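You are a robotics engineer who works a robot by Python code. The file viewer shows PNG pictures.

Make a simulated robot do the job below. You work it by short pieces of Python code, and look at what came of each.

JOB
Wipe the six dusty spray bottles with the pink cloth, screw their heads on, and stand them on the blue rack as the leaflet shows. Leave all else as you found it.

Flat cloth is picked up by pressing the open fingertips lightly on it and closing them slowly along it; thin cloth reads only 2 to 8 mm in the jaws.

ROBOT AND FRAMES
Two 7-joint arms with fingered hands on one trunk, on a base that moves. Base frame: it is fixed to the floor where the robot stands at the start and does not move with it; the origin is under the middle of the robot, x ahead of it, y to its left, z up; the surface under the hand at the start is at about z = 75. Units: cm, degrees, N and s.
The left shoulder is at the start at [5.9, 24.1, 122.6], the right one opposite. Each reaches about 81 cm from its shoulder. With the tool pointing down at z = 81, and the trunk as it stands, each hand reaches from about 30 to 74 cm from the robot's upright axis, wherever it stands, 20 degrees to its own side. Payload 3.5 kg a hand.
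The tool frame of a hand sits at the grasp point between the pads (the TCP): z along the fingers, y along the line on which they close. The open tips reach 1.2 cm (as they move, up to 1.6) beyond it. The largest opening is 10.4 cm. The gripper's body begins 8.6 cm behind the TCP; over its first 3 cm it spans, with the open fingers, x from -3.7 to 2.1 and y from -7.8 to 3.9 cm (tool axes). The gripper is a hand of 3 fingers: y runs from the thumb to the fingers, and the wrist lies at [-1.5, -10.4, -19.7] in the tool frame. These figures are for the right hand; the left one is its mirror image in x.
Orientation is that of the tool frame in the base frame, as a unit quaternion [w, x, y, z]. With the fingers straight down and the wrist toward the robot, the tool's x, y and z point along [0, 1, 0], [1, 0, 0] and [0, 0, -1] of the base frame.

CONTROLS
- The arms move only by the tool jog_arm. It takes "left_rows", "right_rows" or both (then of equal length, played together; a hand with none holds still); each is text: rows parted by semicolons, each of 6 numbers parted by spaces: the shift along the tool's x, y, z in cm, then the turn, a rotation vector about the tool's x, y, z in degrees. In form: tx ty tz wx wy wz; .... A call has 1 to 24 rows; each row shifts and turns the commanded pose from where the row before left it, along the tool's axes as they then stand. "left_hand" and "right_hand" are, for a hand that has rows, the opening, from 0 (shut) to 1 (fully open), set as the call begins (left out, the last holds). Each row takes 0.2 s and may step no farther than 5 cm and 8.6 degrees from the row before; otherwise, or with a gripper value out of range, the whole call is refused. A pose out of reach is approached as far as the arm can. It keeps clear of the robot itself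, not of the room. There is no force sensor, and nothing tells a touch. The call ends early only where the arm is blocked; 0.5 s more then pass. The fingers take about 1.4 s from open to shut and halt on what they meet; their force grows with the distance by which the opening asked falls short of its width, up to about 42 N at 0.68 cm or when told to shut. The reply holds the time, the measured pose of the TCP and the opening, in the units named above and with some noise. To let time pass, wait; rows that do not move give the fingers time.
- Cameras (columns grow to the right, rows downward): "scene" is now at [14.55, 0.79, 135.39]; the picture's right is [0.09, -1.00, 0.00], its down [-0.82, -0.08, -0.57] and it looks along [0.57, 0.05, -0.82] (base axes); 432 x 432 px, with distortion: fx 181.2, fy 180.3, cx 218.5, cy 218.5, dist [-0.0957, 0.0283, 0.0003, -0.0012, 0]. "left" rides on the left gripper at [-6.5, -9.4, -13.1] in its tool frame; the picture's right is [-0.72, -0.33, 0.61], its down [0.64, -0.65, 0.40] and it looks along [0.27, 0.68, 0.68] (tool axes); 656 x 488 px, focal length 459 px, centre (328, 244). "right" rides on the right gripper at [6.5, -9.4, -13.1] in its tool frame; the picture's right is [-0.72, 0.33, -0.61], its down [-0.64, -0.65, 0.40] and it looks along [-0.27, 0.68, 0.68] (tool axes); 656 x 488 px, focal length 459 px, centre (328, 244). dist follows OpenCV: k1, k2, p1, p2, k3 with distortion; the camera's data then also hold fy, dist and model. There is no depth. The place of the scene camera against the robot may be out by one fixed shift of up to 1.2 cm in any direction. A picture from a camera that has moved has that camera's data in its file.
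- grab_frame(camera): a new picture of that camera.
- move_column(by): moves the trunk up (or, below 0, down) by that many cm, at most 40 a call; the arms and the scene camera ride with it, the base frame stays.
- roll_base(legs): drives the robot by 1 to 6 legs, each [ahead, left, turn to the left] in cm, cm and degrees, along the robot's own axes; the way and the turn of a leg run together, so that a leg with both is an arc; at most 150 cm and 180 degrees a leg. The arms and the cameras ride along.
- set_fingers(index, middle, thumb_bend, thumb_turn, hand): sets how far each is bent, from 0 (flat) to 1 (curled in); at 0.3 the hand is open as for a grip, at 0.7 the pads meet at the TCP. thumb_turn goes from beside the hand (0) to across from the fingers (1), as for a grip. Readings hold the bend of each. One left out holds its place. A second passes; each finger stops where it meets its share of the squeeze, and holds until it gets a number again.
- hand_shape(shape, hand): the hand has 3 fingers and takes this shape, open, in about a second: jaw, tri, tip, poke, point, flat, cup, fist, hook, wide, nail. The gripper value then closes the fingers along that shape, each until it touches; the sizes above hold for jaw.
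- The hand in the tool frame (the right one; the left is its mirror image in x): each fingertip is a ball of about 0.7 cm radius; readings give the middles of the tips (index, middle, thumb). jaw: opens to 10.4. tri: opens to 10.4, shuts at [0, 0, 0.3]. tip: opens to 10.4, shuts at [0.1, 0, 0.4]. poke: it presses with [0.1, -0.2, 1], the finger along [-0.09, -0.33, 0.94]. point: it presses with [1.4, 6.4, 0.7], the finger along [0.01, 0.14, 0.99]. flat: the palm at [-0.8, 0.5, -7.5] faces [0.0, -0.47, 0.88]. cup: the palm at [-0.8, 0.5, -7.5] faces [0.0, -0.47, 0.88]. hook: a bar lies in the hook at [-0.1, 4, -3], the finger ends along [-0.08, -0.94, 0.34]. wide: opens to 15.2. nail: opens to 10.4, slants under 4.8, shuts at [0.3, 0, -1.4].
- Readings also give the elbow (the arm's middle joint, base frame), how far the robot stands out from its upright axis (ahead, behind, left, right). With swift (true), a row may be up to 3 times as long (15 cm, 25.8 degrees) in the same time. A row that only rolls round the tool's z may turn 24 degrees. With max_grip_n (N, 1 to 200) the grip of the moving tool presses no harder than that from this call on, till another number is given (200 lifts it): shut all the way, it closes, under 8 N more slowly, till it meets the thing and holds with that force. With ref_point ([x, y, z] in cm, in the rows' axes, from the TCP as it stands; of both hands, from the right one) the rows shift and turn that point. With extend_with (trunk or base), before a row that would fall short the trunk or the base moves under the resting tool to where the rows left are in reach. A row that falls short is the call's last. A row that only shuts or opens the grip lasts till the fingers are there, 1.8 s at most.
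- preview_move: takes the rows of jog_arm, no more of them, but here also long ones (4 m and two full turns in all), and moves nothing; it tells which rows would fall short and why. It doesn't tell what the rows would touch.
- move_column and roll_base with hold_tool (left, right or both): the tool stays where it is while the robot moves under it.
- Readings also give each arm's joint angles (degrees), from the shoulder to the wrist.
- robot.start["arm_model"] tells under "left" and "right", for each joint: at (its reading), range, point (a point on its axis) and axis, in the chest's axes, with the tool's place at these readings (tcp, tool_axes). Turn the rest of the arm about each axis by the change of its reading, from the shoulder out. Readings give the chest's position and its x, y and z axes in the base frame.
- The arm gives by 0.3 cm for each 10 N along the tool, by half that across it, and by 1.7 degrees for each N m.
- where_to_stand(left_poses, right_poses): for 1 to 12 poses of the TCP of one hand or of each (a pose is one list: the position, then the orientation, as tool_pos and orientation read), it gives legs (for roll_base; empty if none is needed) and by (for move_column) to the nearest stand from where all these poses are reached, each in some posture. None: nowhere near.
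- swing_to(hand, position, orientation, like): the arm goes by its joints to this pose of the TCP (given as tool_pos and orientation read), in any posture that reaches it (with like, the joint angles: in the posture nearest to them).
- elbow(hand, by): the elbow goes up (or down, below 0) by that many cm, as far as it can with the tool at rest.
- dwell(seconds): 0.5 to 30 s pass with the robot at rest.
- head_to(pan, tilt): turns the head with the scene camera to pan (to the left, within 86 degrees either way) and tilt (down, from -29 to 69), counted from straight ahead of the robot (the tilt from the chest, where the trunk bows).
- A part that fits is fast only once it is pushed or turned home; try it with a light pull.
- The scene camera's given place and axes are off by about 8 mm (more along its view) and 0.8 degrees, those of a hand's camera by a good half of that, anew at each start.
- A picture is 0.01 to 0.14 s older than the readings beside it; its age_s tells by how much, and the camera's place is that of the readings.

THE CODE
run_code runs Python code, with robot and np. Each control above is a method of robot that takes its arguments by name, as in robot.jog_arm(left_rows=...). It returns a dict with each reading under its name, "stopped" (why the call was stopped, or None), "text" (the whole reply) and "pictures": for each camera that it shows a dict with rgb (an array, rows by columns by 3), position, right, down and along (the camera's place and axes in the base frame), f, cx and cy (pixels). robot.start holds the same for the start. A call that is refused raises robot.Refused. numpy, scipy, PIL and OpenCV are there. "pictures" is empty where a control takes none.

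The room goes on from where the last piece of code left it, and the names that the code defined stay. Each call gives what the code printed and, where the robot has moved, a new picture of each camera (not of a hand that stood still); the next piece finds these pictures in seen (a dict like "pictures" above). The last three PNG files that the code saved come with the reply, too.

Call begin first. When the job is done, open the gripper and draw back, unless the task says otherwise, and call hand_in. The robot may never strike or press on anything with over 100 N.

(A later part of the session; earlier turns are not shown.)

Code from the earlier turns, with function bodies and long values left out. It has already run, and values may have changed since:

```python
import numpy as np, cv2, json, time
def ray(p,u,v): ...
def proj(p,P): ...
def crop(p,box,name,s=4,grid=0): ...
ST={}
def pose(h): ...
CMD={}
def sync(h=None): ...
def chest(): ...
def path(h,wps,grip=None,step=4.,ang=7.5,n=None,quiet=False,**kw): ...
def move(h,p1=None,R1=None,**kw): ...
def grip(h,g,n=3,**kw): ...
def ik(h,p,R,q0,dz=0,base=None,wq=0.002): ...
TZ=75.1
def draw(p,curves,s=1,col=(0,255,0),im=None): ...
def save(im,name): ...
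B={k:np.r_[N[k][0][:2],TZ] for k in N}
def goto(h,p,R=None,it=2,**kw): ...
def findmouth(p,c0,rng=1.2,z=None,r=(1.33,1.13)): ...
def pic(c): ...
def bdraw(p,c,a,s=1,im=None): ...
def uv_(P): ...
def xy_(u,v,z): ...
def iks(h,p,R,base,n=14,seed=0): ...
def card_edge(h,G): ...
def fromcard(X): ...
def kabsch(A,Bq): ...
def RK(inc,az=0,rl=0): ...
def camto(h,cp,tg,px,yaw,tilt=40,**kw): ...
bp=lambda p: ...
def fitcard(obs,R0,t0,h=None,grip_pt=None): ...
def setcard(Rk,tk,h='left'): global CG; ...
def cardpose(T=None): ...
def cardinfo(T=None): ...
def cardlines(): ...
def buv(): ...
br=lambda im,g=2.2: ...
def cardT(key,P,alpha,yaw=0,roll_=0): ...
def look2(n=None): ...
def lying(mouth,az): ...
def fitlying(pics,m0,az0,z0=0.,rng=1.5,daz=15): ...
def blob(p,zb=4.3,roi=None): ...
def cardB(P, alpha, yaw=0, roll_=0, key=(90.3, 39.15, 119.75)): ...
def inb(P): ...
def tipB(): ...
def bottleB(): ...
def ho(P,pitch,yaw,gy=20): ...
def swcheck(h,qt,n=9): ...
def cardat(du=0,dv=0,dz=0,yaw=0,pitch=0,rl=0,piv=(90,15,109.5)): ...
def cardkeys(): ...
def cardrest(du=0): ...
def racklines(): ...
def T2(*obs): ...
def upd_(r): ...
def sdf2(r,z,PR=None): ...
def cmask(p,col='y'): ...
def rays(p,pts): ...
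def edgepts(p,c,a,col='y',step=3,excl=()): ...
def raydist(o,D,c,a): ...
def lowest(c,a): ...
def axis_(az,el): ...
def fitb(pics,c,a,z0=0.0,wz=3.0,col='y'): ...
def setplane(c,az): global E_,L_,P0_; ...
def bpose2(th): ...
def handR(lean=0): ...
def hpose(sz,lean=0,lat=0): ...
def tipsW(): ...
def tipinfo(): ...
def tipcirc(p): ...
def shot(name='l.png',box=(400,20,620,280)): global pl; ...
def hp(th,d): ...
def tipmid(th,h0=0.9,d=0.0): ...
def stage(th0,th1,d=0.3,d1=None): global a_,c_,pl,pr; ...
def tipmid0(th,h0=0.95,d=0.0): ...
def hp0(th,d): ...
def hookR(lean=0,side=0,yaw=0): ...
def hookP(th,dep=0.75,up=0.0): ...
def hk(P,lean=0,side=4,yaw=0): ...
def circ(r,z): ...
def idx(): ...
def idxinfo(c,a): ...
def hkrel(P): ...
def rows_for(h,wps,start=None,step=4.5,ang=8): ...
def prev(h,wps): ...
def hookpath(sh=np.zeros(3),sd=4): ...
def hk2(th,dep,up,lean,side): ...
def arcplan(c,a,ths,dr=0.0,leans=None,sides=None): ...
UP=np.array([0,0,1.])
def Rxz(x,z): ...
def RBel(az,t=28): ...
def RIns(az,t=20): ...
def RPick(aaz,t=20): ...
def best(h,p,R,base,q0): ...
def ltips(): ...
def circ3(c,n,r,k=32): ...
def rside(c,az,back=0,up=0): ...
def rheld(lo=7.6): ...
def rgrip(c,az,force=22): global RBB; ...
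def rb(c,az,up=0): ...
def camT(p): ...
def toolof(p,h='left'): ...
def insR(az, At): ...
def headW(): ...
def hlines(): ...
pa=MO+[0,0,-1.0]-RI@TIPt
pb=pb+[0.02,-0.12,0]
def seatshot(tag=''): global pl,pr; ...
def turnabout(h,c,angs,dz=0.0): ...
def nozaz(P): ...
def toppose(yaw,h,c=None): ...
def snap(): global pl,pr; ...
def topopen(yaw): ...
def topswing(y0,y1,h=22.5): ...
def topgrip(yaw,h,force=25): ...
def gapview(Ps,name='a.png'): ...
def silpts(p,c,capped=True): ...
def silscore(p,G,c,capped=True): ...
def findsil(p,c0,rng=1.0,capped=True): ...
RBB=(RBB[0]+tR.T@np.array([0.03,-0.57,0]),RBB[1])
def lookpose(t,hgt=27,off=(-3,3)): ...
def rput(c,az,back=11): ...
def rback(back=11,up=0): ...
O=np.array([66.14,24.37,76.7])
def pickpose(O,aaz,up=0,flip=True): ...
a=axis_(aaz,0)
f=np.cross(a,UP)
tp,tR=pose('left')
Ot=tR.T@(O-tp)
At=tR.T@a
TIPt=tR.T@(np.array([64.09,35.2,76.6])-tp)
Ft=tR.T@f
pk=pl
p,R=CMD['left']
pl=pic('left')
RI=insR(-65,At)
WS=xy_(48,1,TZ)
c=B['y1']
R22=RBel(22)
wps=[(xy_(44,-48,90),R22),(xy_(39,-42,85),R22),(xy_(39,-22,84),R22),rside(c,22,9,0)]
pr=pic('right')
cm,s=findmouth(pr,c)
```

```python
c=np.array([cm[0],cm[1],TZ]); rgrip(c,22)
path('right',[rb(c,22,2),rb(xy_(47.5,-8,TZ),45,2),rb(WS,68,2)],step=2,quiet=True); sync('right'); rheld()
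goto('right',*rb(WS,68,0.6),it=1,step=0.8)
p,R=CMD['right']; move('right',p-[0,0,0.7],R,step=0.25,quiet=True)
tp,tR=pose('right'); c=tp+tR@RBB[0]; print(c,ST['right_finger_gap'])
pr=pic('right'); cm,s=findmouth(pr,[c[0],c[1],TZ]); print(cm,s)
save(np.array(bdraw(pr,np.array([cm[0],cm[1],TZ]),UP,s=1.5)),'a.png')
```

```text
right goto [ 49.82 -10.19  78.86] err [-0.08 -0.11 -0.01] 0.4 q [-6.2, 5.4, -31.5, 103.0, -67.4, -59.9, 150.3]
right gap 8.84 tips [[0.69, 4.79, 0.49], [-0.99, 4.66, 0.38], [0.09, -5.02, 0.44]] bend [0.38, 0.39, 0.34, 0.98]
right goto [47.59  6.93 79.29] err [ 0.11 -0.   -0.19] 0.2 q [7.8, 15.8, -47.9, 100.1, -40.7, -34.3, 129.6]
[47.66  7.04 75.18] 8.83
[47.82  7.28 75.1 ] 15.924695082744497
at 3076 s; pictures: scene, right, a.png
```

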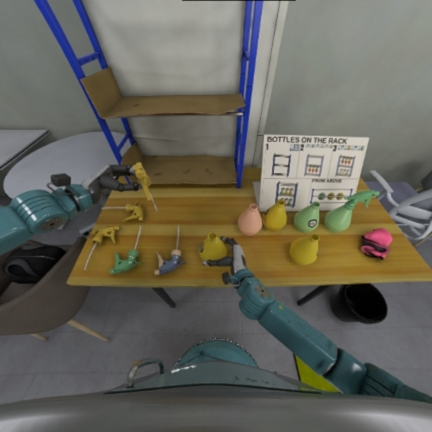

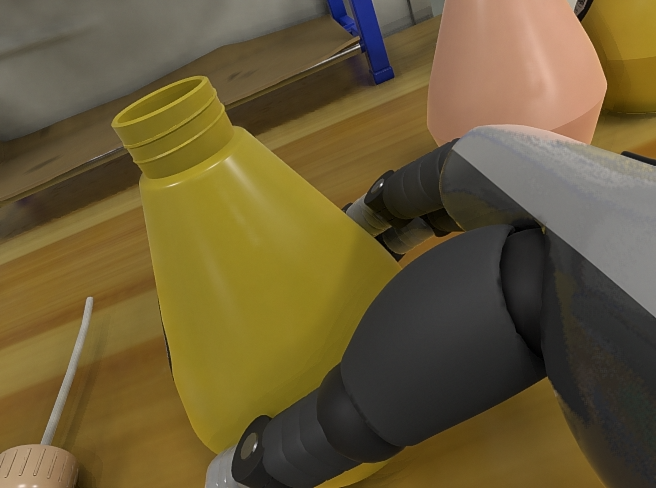

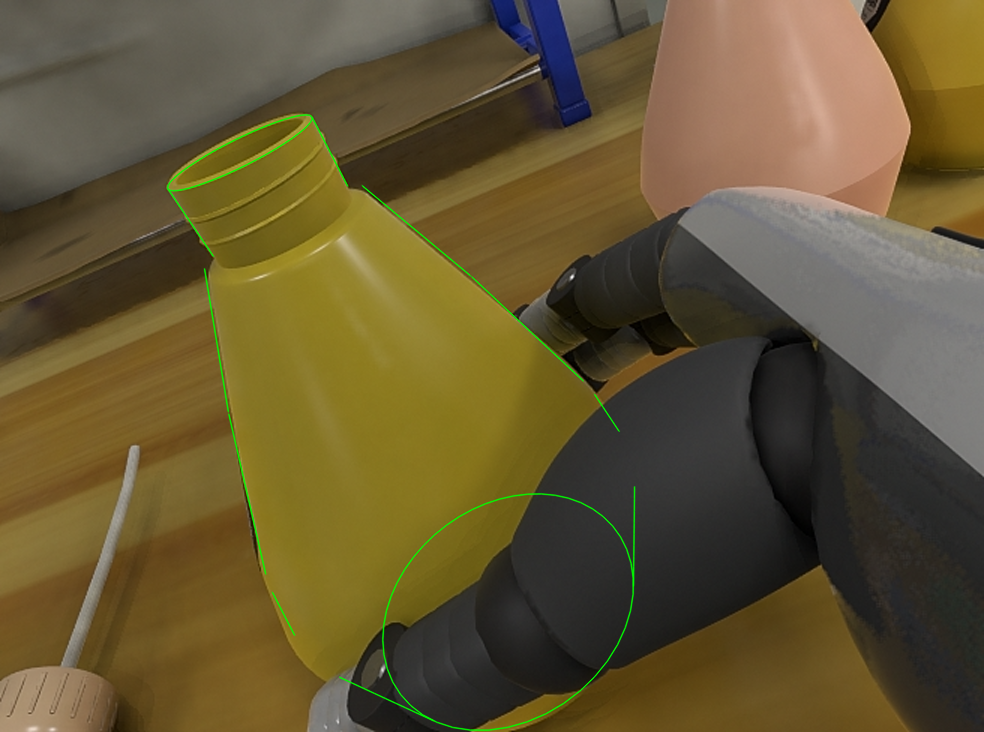

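```python
MR=np.array([cm[0],cm[1],88.0]); MO=MR+[-0.3,-0.15,0]
def tipat(P,R): return np.array(P)-R@TIPt,R
def tipviews(h=1.3):
    global pa,pb,ta,tb
    move('left',*tipat(MR+[-1.5,5,h+1.5],RI),step=3,quiet=True); sync('left')
    move('left',*tipat(MR+[0.8,-2.8,h+0.5],RI),step=2,quiet=True); pa=pic('right'); ta=pose('left')
    move('left',*tipat(MR+[-0.9,2.6,h],RI),step=2,quiet=True); pb=pic('right'); tb=pose('left')
tipviews()
out=[]
for q,t_ in ((pa,ta),(pb,tb)):
    out.append(np.array(draw(q,[circ3(t_[0]+t_[1]@TIPt,UP,0.2),circ3(MR,UP,1.33)],s=2))[:500,:800])
save(np.hstack(out),'a.png')
```

```text
at 3081 s; pictures: scene, left, a.png
```

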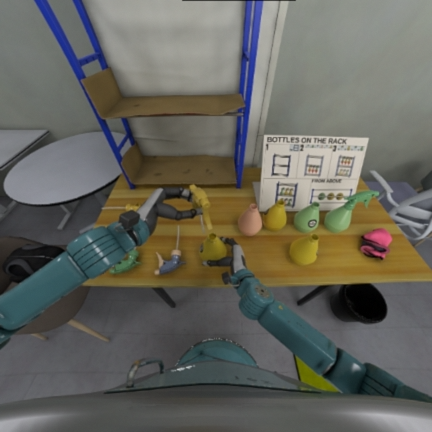

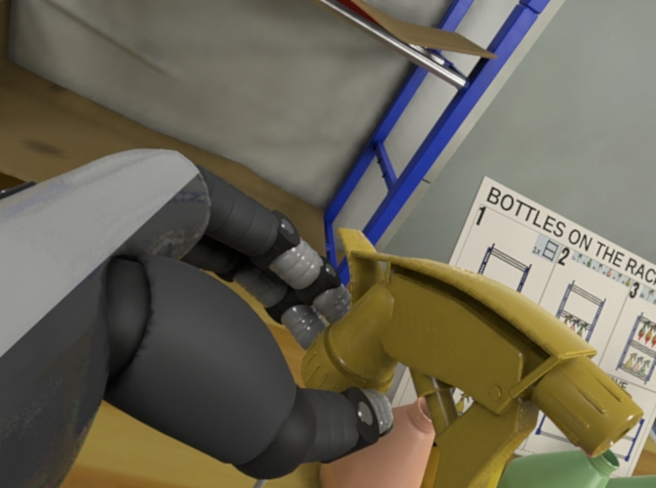

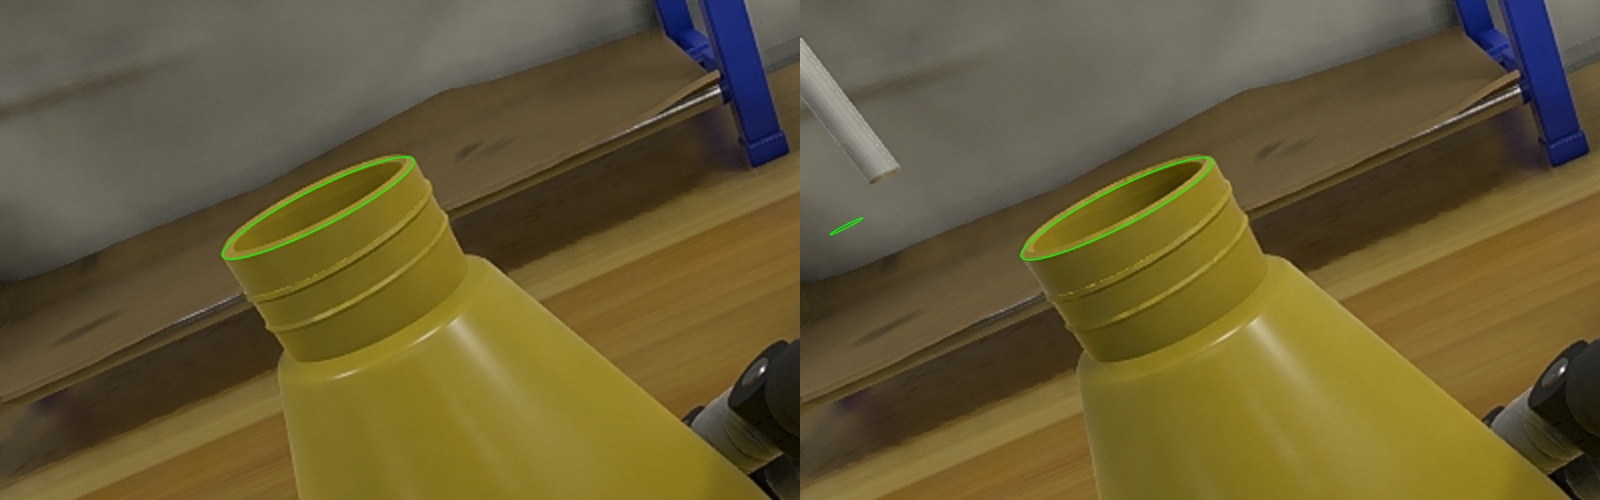

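```python
path('left',[tipat(MR+[0.9,-2.9,1.5],RI),tipat(MR+[0.9,-2.9,0.0],RI)],step=2,quiet=True); pa=pic('right'); ta=pose('left')
def findtip(q,t_,win=60):
    u,v=proj(q,t_[0]+t_[1]@TIPt)[:2]
    return u,v
out=[]
for q,t_ in ((pa,ta),(pb,tb)):
    u,v=findtip(q,t_); print(u,v)
crop(pa,(200,0,340,100),'a.png',8,10); crop(pb,(0,40,140,140),'b.png',8,10)
```

```text
266.73658658797257 56.558532277977434
22.757099125477907 112.65055679831218
at 3082 s; pictures: scene, left, a.png, b.png
```

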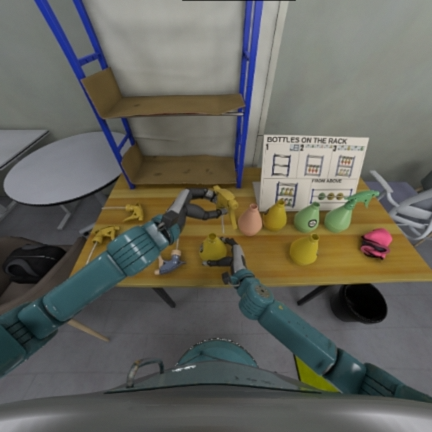

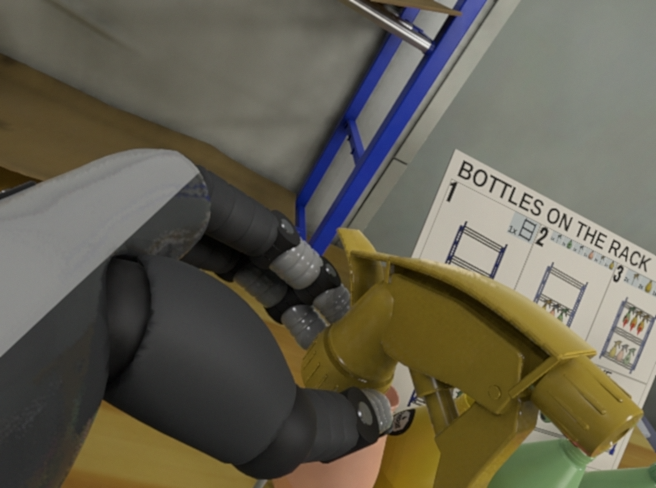

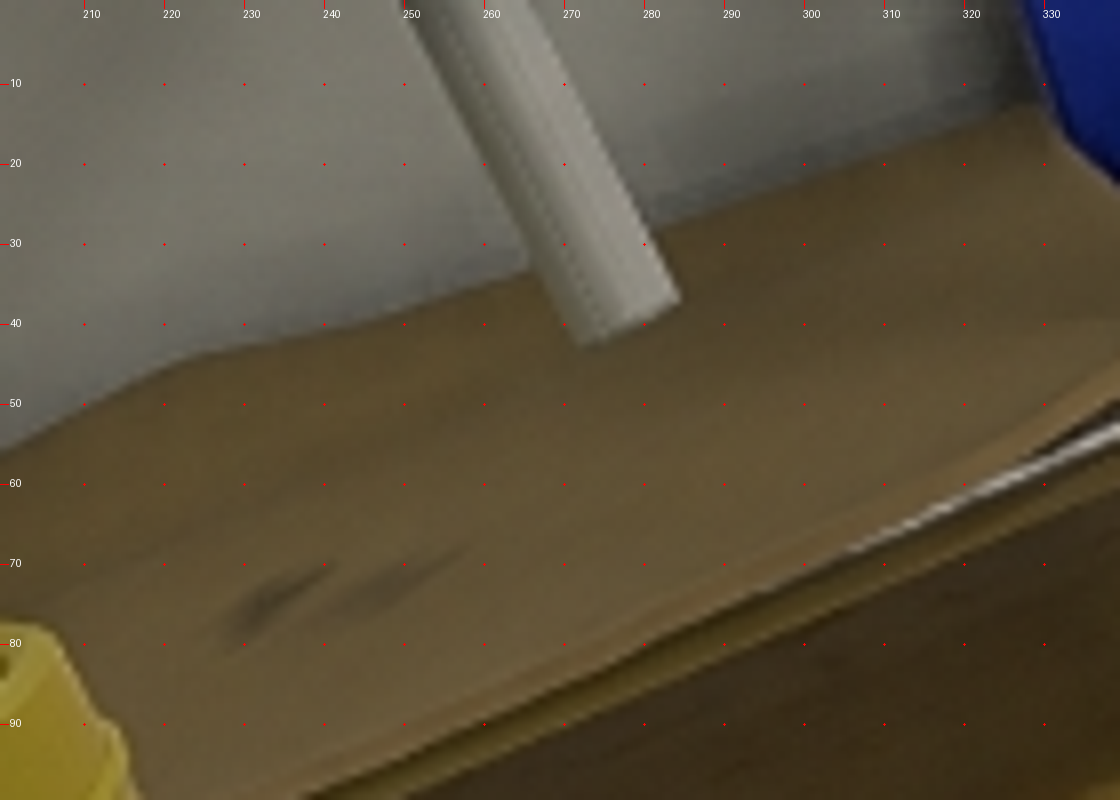

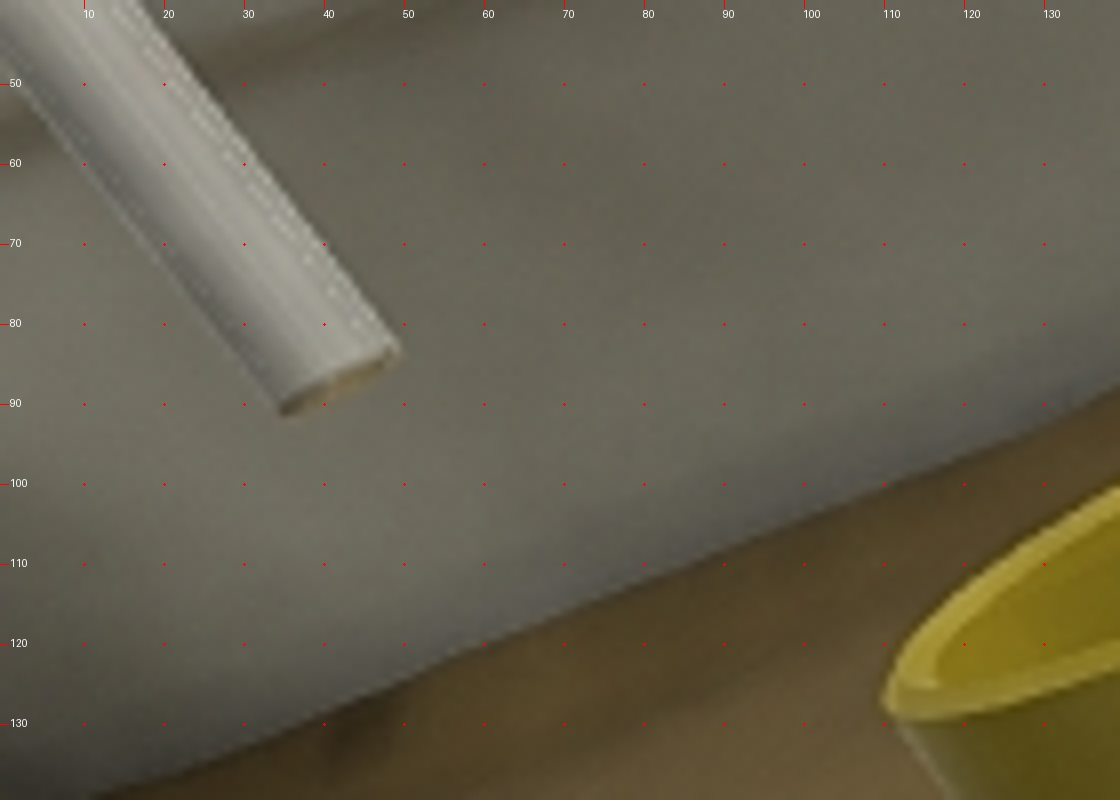

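```python
def tritool(obs):
    A=np.zeros((3,3)); b=np.zeros(3); Ls=[]
    for q,t_,u,v in obs:
        d=ray(q,u,v); d=np.array(d[1] if isinstance(d,tuple) else d,float); d/=np.linalg.norm(d)
        o=t_[1].T@(np.array(q['position'])-t_[0]); d=t_[1].T@d
        M=np.eye(3)-np.outer(d,d); A+=M; b+=M@o; Ls.append((o,M))
    P=np.linalg.solve(A,b); return P,[round(float(np.linalg.norm(M@(P-o))),2) for o,M in Ls]
TT,res=tritool([(pa,ta,278,40),(pb,tb,42,87.5)])
print(TT,res,TIPt,RI@(TT-TIPt))
ax=(Ot-TT); print(np.linalg.norm(ax), RI@ax, RI@Ft)
```

```text
[11.13 -0.4   5.11] [0.06, 0.06] [11.53 -0.88  4.61] [ 0.69 -0.35  0.21]
10.812018365129019 [-0.09  0.74 10.79] [-0.91 -0.42  0.  ]
at 3082 s; pictures: none, as the robot has not moved
```

```python
TIPt=TT
def oat(P,R): return np.array(P)-R@Ot,R
path('left',[tipat(MR+[0.9,-2.9,1.2],RI),tipat(MR+[0,0,1.2],RI)],step=2,quiet=True); sync('left')
goto('left',*tipat(MR+[0,0,0.5],RI),it=1,step=1)
move('left',*tipat(MR+[0,0,-1.0],RI),step=0.8,quiet=True); pa=pic('right')
move('left',*oat(MO+[0,0,2.0],RI),step=1.2,quiet=True); pb=pic('right'); tb=pose('left')
save(np.hstack([np.array(draw(pa,[circ3(MR,UP,1.33)],s=2))[:500,:800],np.array(draw(pb,[circ3(MR,UP,1.33),circ3(tb[0]+tb[1]@Ot,tb[1]@At,1.57)],s=2))[:500,:800]]),'a.png')
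```

```text
left goto [ 47.62   8.52 100.74] err [-0.1   0.08  0.04] 0.2 q [27.0, 37.4, -46.1, 133.4, 2.9, -48.6, 116.8]
at 3089 s; pictures: scene, left, a.png
```

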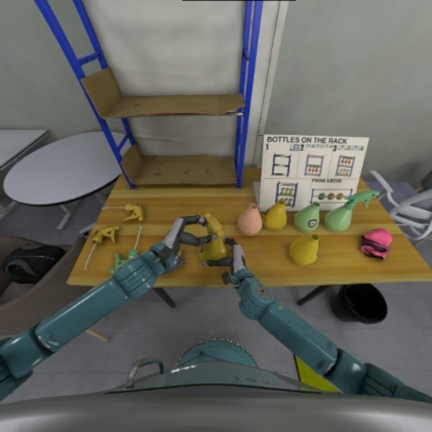

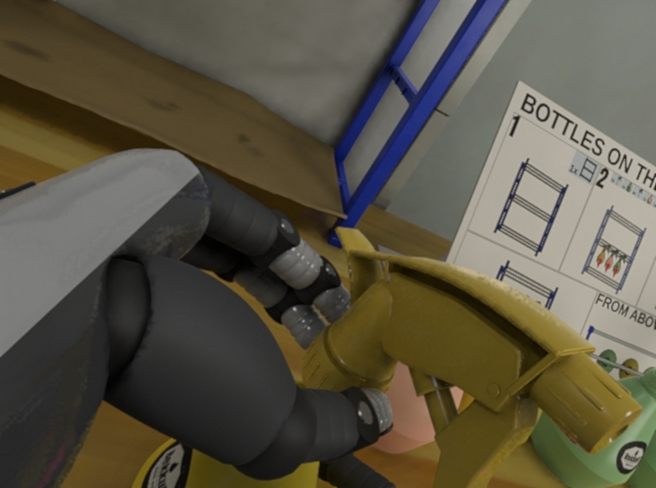

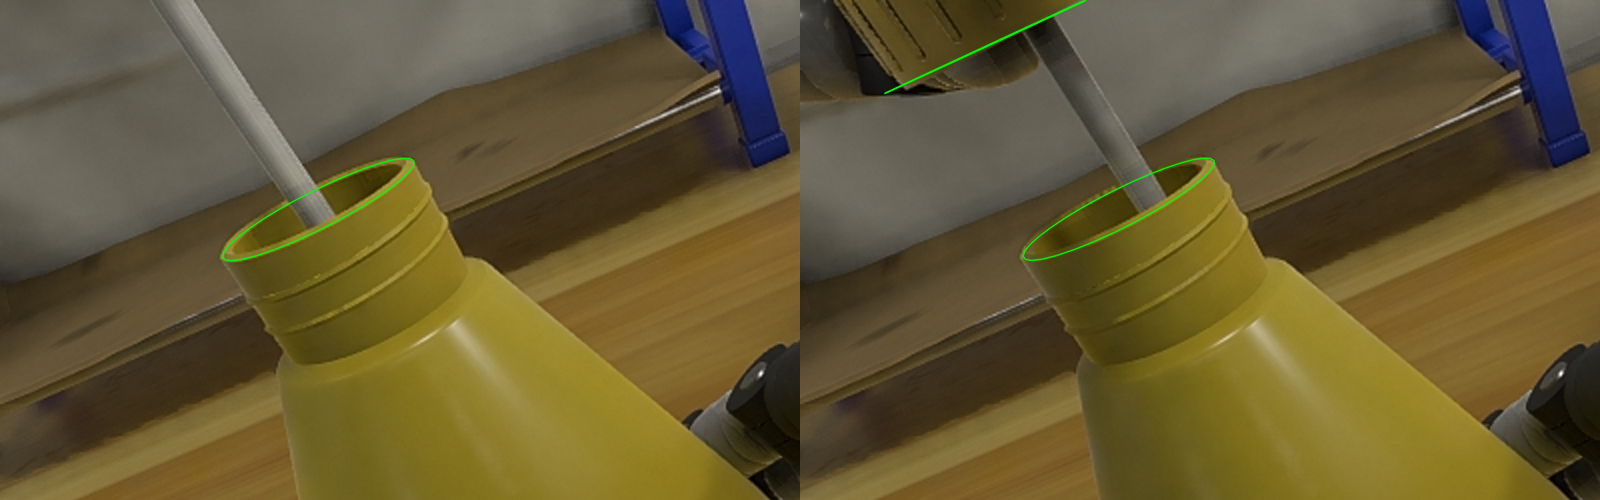

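```python
move('left',*oat(MO+[0,0,0.6],RI),step=0.8,quiet=True); pb=pic('right'); tb=pose('left')
cm,s=findmouth(pb,[MR[0],MR[1],TZ],0.4); print(cm,s)
im=draw(pb,[circ3(MR,UP,1.33),circ3(tb[0]+tb[1]@Ot,tb[1]@At,1.57)],s=5)
crop(pb,(40,0,280,200),'a.png',6,10)
print(tb[0]+tb[1]@Ot, pb['position'])
for P in circ3(tb[0]+tb[1]@Ot,tb[1]@At,1.57)[::6]: print(np.round(proj(pb,P)[:2],1),end=' ')
```

```text
[48.    7.42 75.1 ] 13.480510029659111
[47.63  7.09 88.71] [36.17  2.16 90.1 ]
[ 97.6 105.7] [169.9  74.2] [206.3  47.2] [166.7  58.6] [105.7  89.9] [ 91.4 107. ]
at 3090 s; pictures: scene, left, a.png
```

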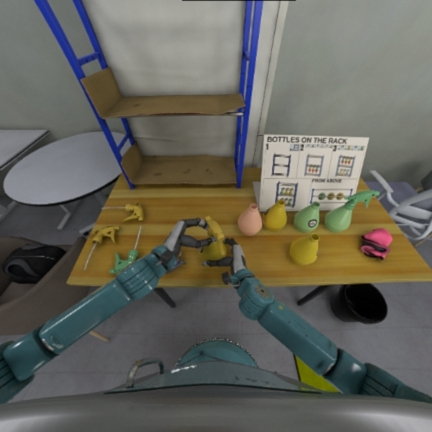

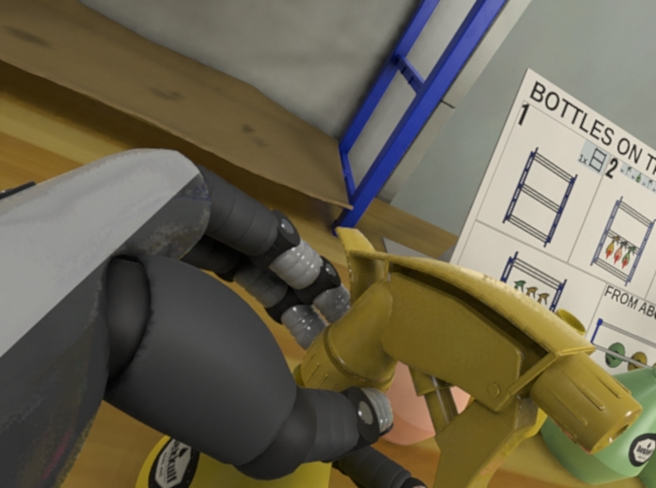

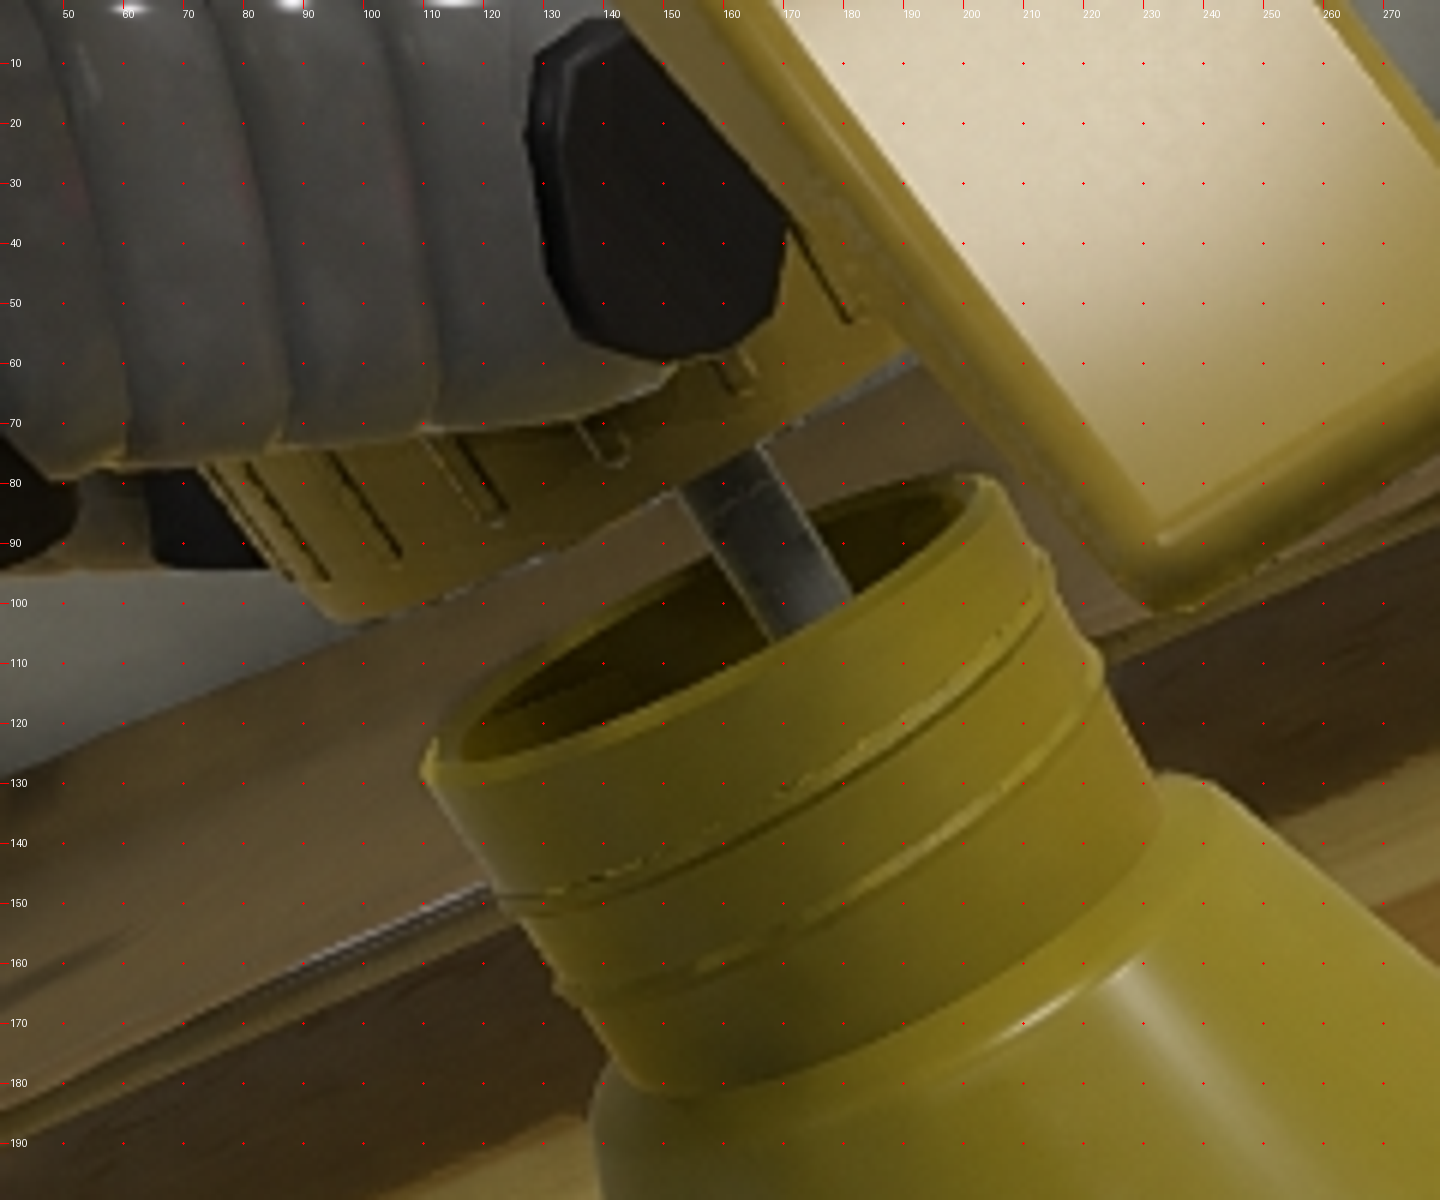

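```python
vd=np.array([0.915,0.40,0]); vl=np.array([-0.40,0.915,0])
p,R=CMD['left']; move('left',p+0.33*vl,R,step=0.8,quiet=True)
pb=pic('right'); tb=pose('left'); pl=pic('left'); Ow=tb[0]+tb[1]@Ot; print(Ow)
a=np.array(draw(pl,[circ3(np.array([Ow[0],Ow[1],TZ+3.65]),UP,4.45),circ3(np.array([Ow[0],Ow[1],TZ+5.5]),UP,3.95),circ3(Ow,tb[1]@At,1.62),circ3(Ow+1.65*tb[1]@At,tb[1]@At,1.57)],s=3))[900:,300:1400]
save(br(a,1.6),'b.png')
crop(pb,(40,0,280,200),'a.png',4,10)
```

```text
[47.46  7.36 88.69]
at 3090 s; pictures: scene, b.png, a.png
```

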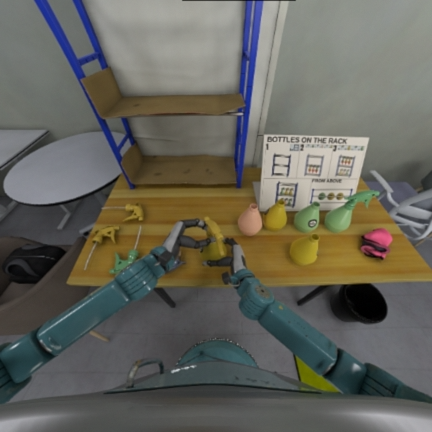

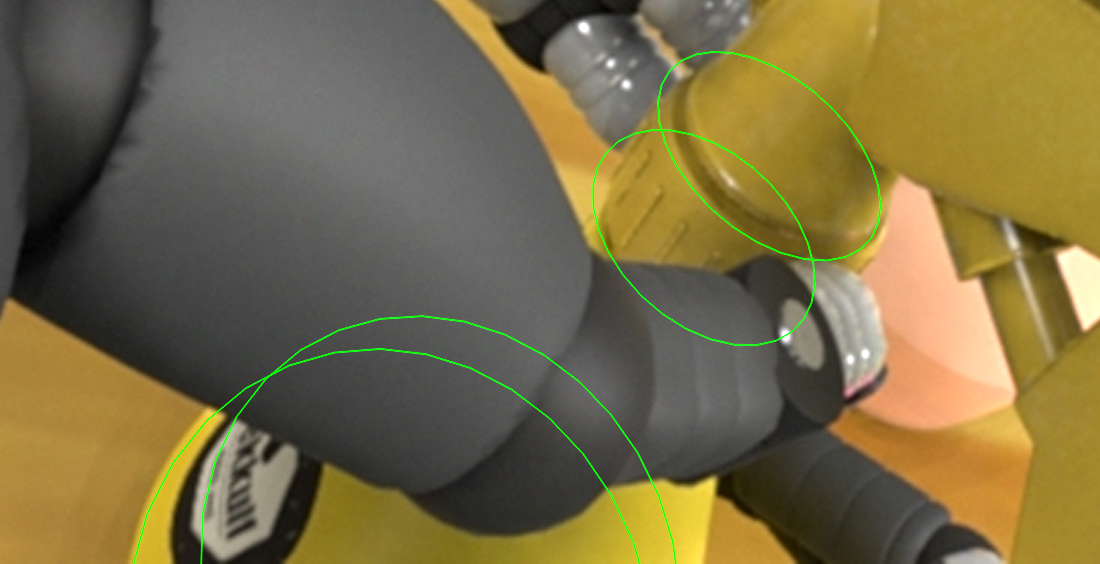

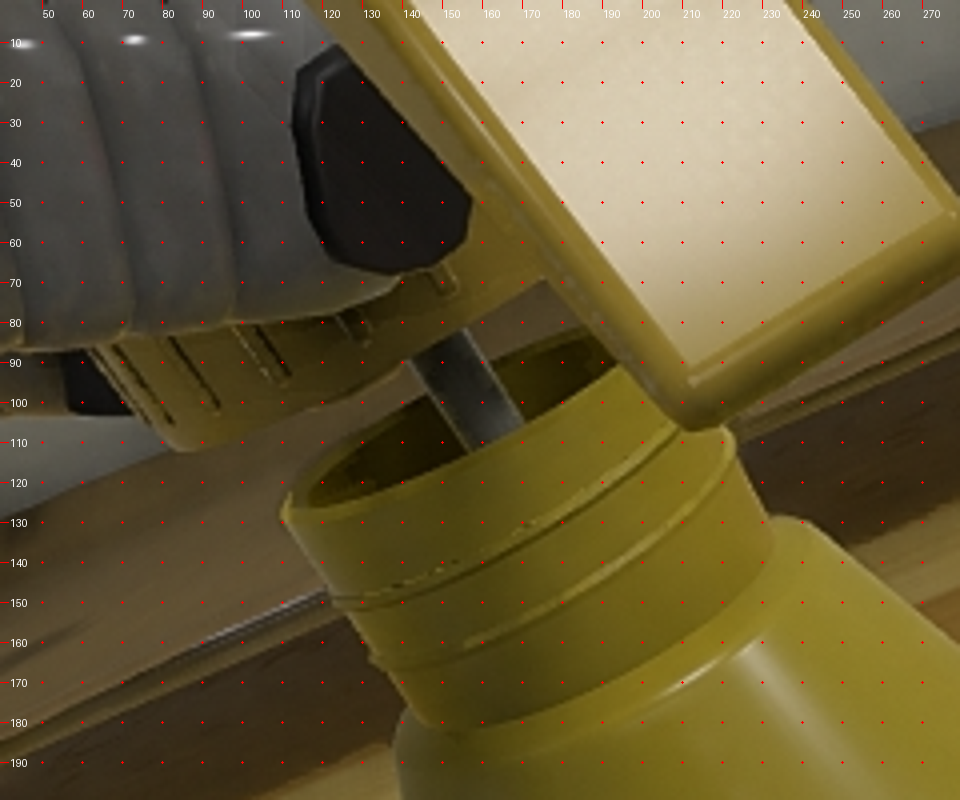

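```python
def press(dz,r=0.15,n=10,turns=1.5):
    p,R=CMD['left']; w=[]
    for i in range(1,n+1):
        s=i/n; rr=r*np.sin(np.pi*s)**0.7 if i<n else 0; th=2*np.pi*turns*s
        w.append((p+[rr*np.cos(th),rr*np.sin(th),-dz*s],R))
    path('left',w,step=1,quiet=True)
p,R=CMD['left']; move('left',p+0.05*vd-[0,0,0.6],R,step=0.4,quiet=True)
press(0.9,0.15)
pb=pic('right'); tb=pose('left'); pl=pic('left'); print(tb[0]+tb[1]@Ot, CMD['left'][0], tb[0],ST['left_finger_gap'])
crop(pb,(40,0,320,240),'a.png',4,10)
```

```text
[47.42  7.62 87.72] [47.42  7.86 88.51] [47.4   8.04 89.13] 2.26
at 3093 s; pictures: scene, left, a.png
```

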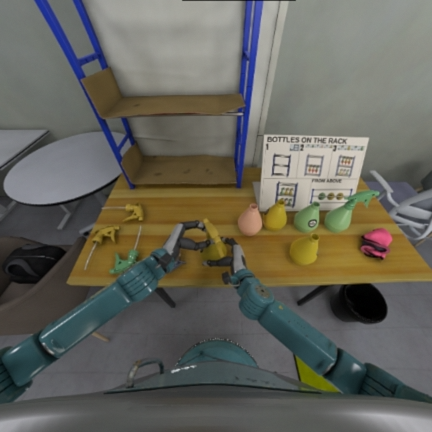

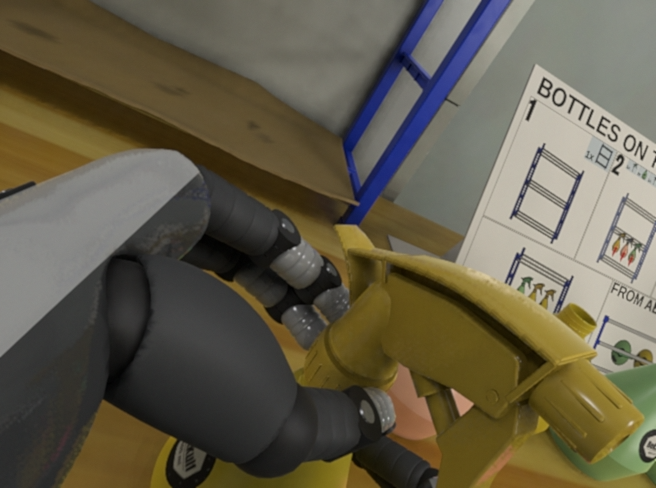

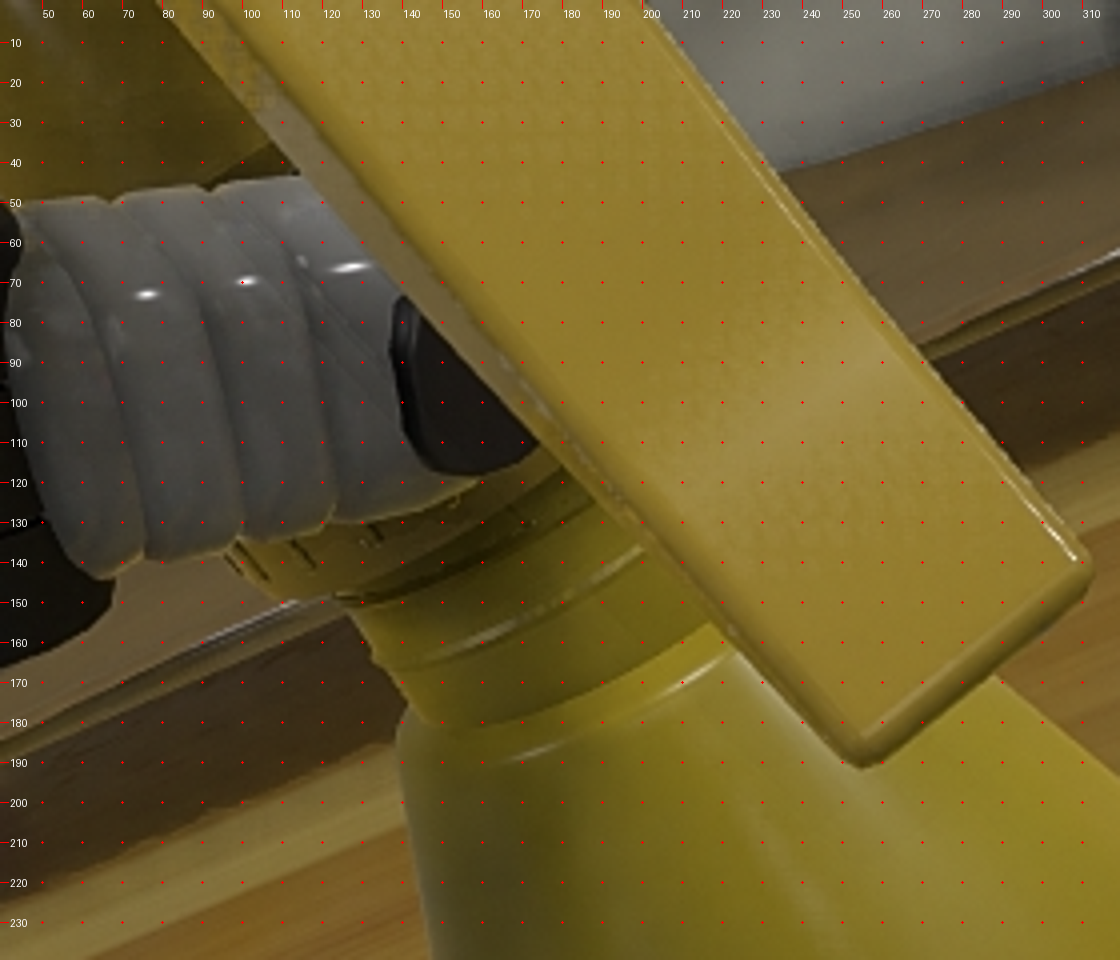

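```python
from scipy.spatial.transform import Rotation as Rot
def tiltcmd(d,deg,dz=0):
    p,R=CMD['left']; o=p+R@Ot; d=np.array([d[0],d[1],0.]); d/=np.linalg.norm(d)
    Q=Rot.from_rotvec(np.cross(UP,d)*np.radians(deg)).as_matrix()
    return o+Q@(p-o)+[0,0,dz],Q@R
move('left',*tiltcmd((0.85,-0.5),3.0,0.3),step=0.4,ang=1,quiet=True)
tb=pose('left'); print(tb[0]+tb[1]@Ot, CMD['left'][0], tb[0],ST['left_finger_gap'])
press(0.3,0.25,n=14,turns=2)
pb=pic('right'); tb=pose('left'); pl=pic('left'); print(tb[0]+tb[1]@Ot, CMD['left'][0], tb[0],ST['left_finger_gap'])
crop(pb,(40,0,320,240),'a.png',4,10)
```

```text
[47.33  7.54 87.73] [47.49  7.83 88.82] [47.36  7.93 89.15] 2.26
[47.41  7.48 87.13] [47.49  7.83 88.52] [47.46  7.85 88.55] 2.24
at 3097 s; pictures: scene, left, a.png
```

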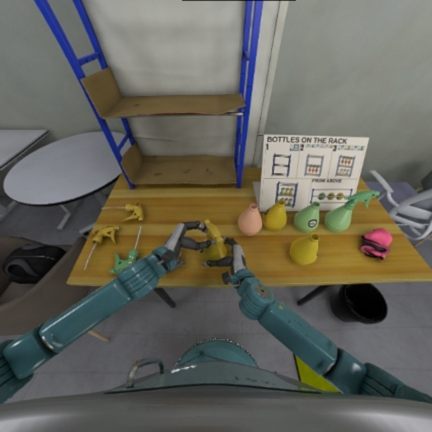

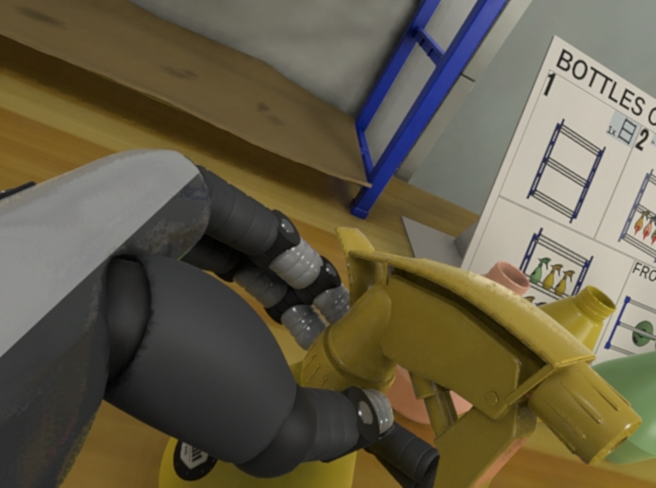

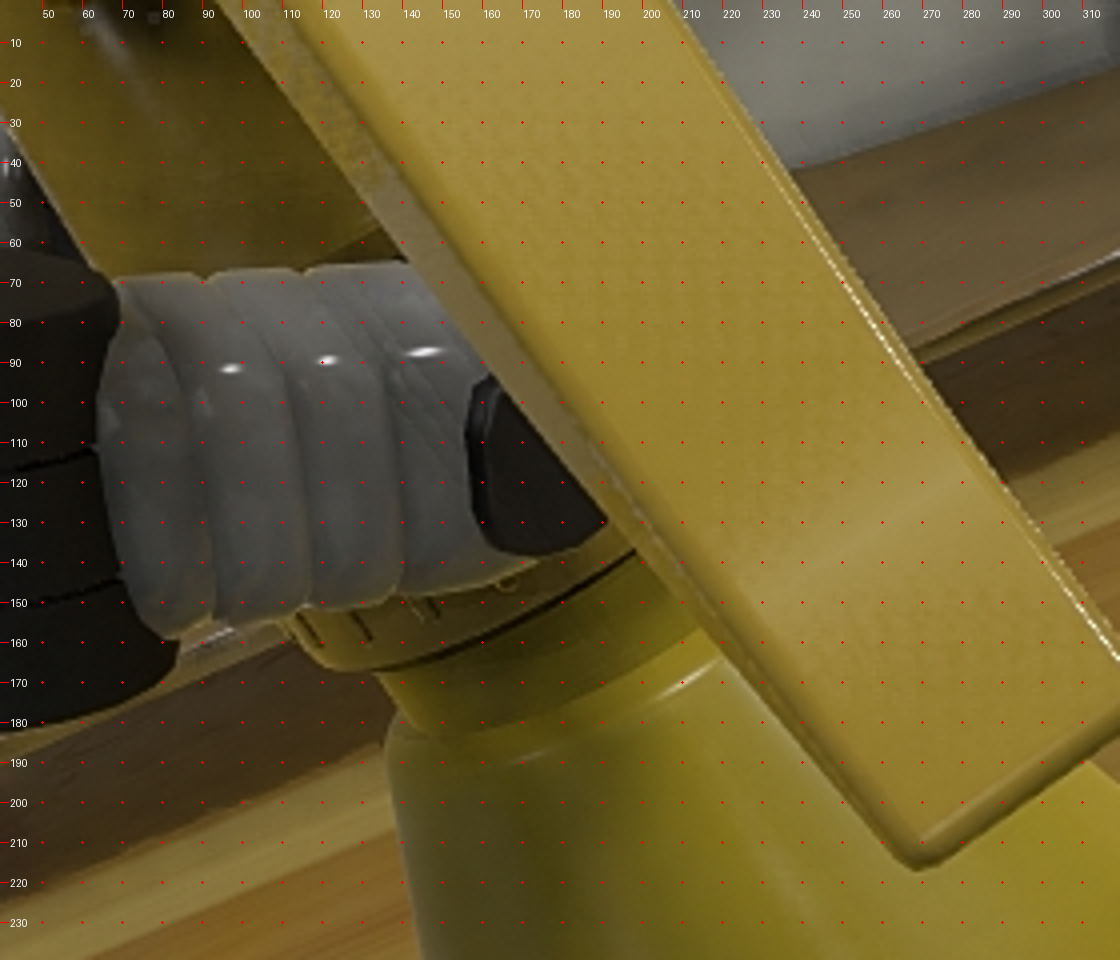

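```python
press(0.5,0.08,n=6,turns=1)
tb=pose('left'); Ow=tb[0]+tb[1]@Ot; print(Ow, CMD['left'][0], tb[0],ST['left_finger_gap'])
pb=pic('right'); crop(pb,(40,0,320,240),'a.png',3,10)
print(ST['left_joint angles'])
print(prev('left',turnabout('left',Ow,[-15,-30,-45,-60,-75,-90])))
```

```text
[47.5   7.44 86.96] [47.49  7.83 88.02] [47.55  7.82 88.38] 2.24
[15.0, 32.1, -46.8, 116.4, -9.2, -31.0, 116.3]
left hand would fall short: row 6 (row 6: the arm is stretched; short by 0.1 cm and 8.0 degrees; the last pose is in reach with the trunk moved by -10.0 cm; with extend_with the robot looks for a place from which the rows are in reach)
left fingertips at the last pose, as now bent (base frame): [[48.0, 5.8, 88.6], [48.6, 6.0, 87
at 3098 s; pictures: scene, a.png
```

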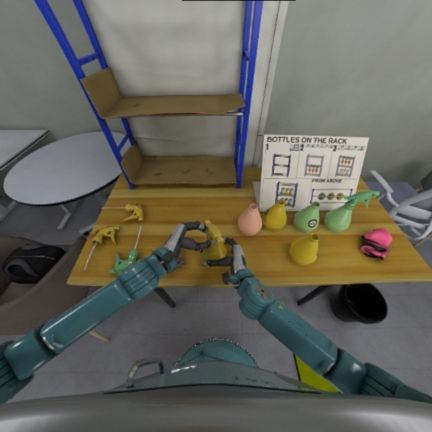

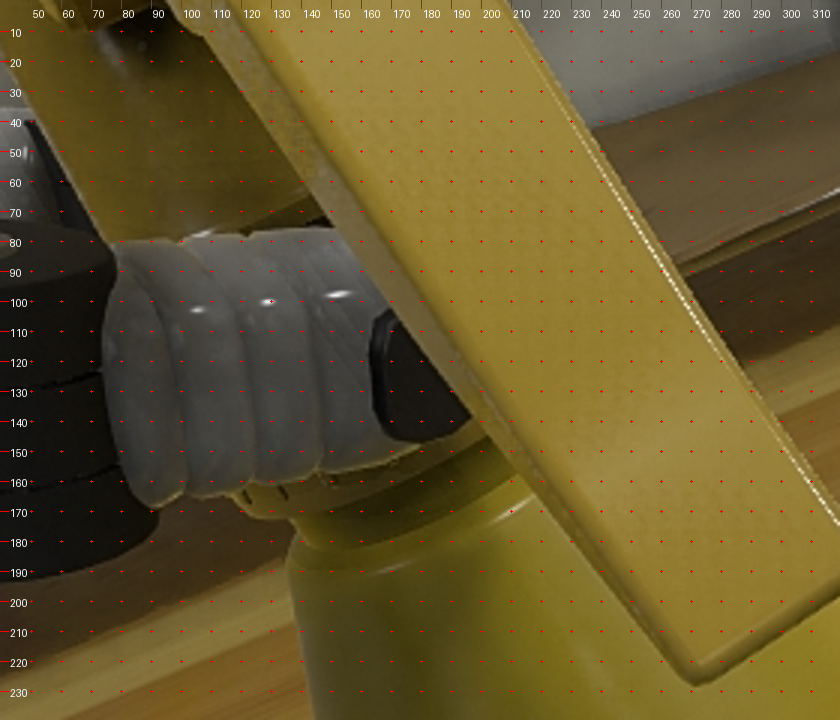

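```python
MO=np.array([Ow[0],Ow[1],88.0])
for y in (25,35,45,55):
    s=iks('left',*toppose(y,13.1),chest()); print(y,[(a[0],a[1].astype(int).tolist()) for a in s[:3]])
p,R=CMD['left']; move('left',p+[0,0,0.2],R,quiet=True)
path('left',turnabout('left',MO,np.linspace(0,-70,11)[1:],dz=-0.08),ang=8.5,quiet=True)
tb=pose('left'); Ow=tb[0]+tb[1]@Ot; print(Ow, CMD['left'][0], tb[0],ST['left_finger_gap'],ST['left_joint angles'])
pb=pic('right'); crop(pb,(40,0,320,240),'a.png',3,10)
```

```text
25 [(29.2, [100, 6, -117, 106, -127, 85, -53]), (29.1, [100, 6, -117, 106, -127, 85, -53]), (9.6, [26, -11, -41, 106, -28, -105, 47])]
35 [(25.4, [101, 2, -117, 102, -121, 88, -45]), (25.4, [101, 2, -117, 102, -121, 88, -45]), (7.2, [26, -15, -40, 102, -36, -108, 53])]
45 [(22.2, [101, -1, -117, 98, -115, 90, -39]), (4.1, [27, -19, -39, 98, -41, -111, 60]), (4.1, [27, -19, -39, 98, -41, -111, 60])]
55 [(19.5, [101, -4, -117, 92, -109, 93, -33]), (0.9, [28, -22, -37, 92, -46, -114, 68]), (0.9, [28, -22, -37, 92, -46, -114, 68])]
[47.37  7.7  86.99] [47.85  7.59 88.14] [47.75  7.77 88.41] 2.23 [82.7, 18.3, -123.1, 51.9, 9.0, 64.0, 134.2]
at 3101 s; pictures: scene, left, a.png
```

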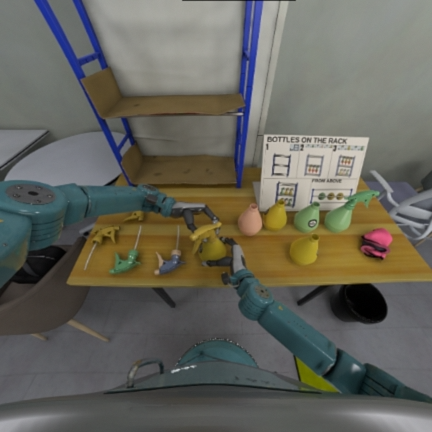

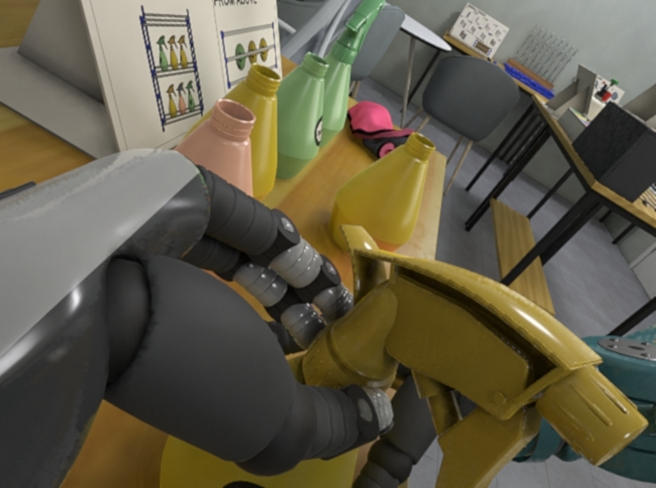

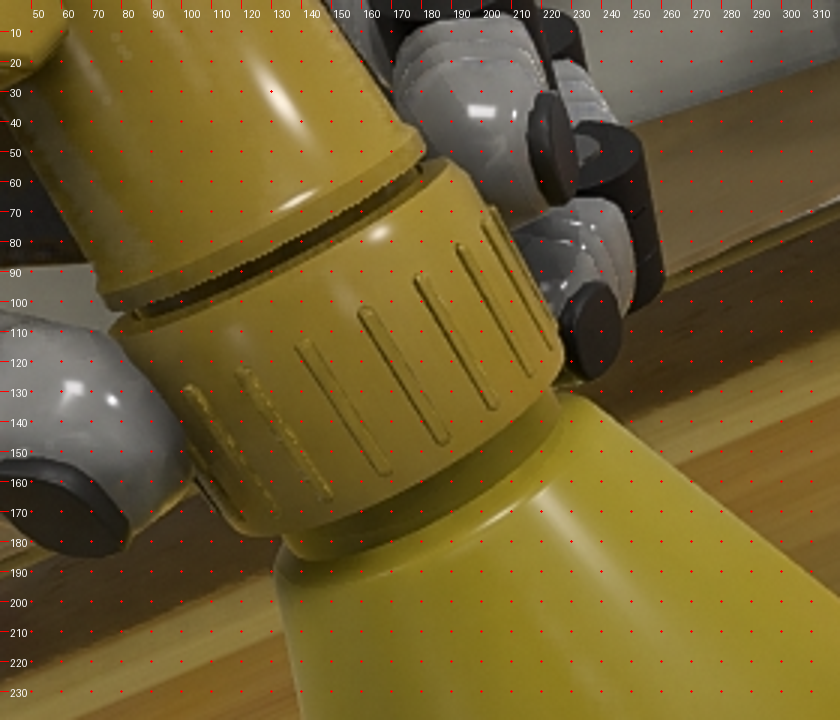

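```python
def backout():
    grip('left',0.5,n=3); sync('left')
    p,R=CMD['left']; move('left',p-R[:,2]*7,R,step=2,quiet=True)
    p,R=CMD['left']; move('left',p+[-2,8,16],R,step=3,quiet=True)
backout()
print(ST['left_joint angles'],pose('left')[0])
q=ik('left',*toppose(45,30),[113,5,-97,110,75,-95,130]); print(q)
```

```text
left gap 5.23 tips [[-0.55, 3.3, 0.35], [1.13, 3.31, 0.4], [0.01, -3.4, 0.38]] bend [0.5, 0.5, 0.5, 1.0]
[104.3, 35.0, -122.1, 59.0, 4.7, 79.4, 149.7] [ 50.27  20.06 106.95]
(array([ 124.19,    2.94, -107.9 ,  102.07,   86.1 ,  -94.48,  132.22]), np.float64(0.001480458007412752), 20.52233047592952)
at 3107 s; pictures: scene, left
```

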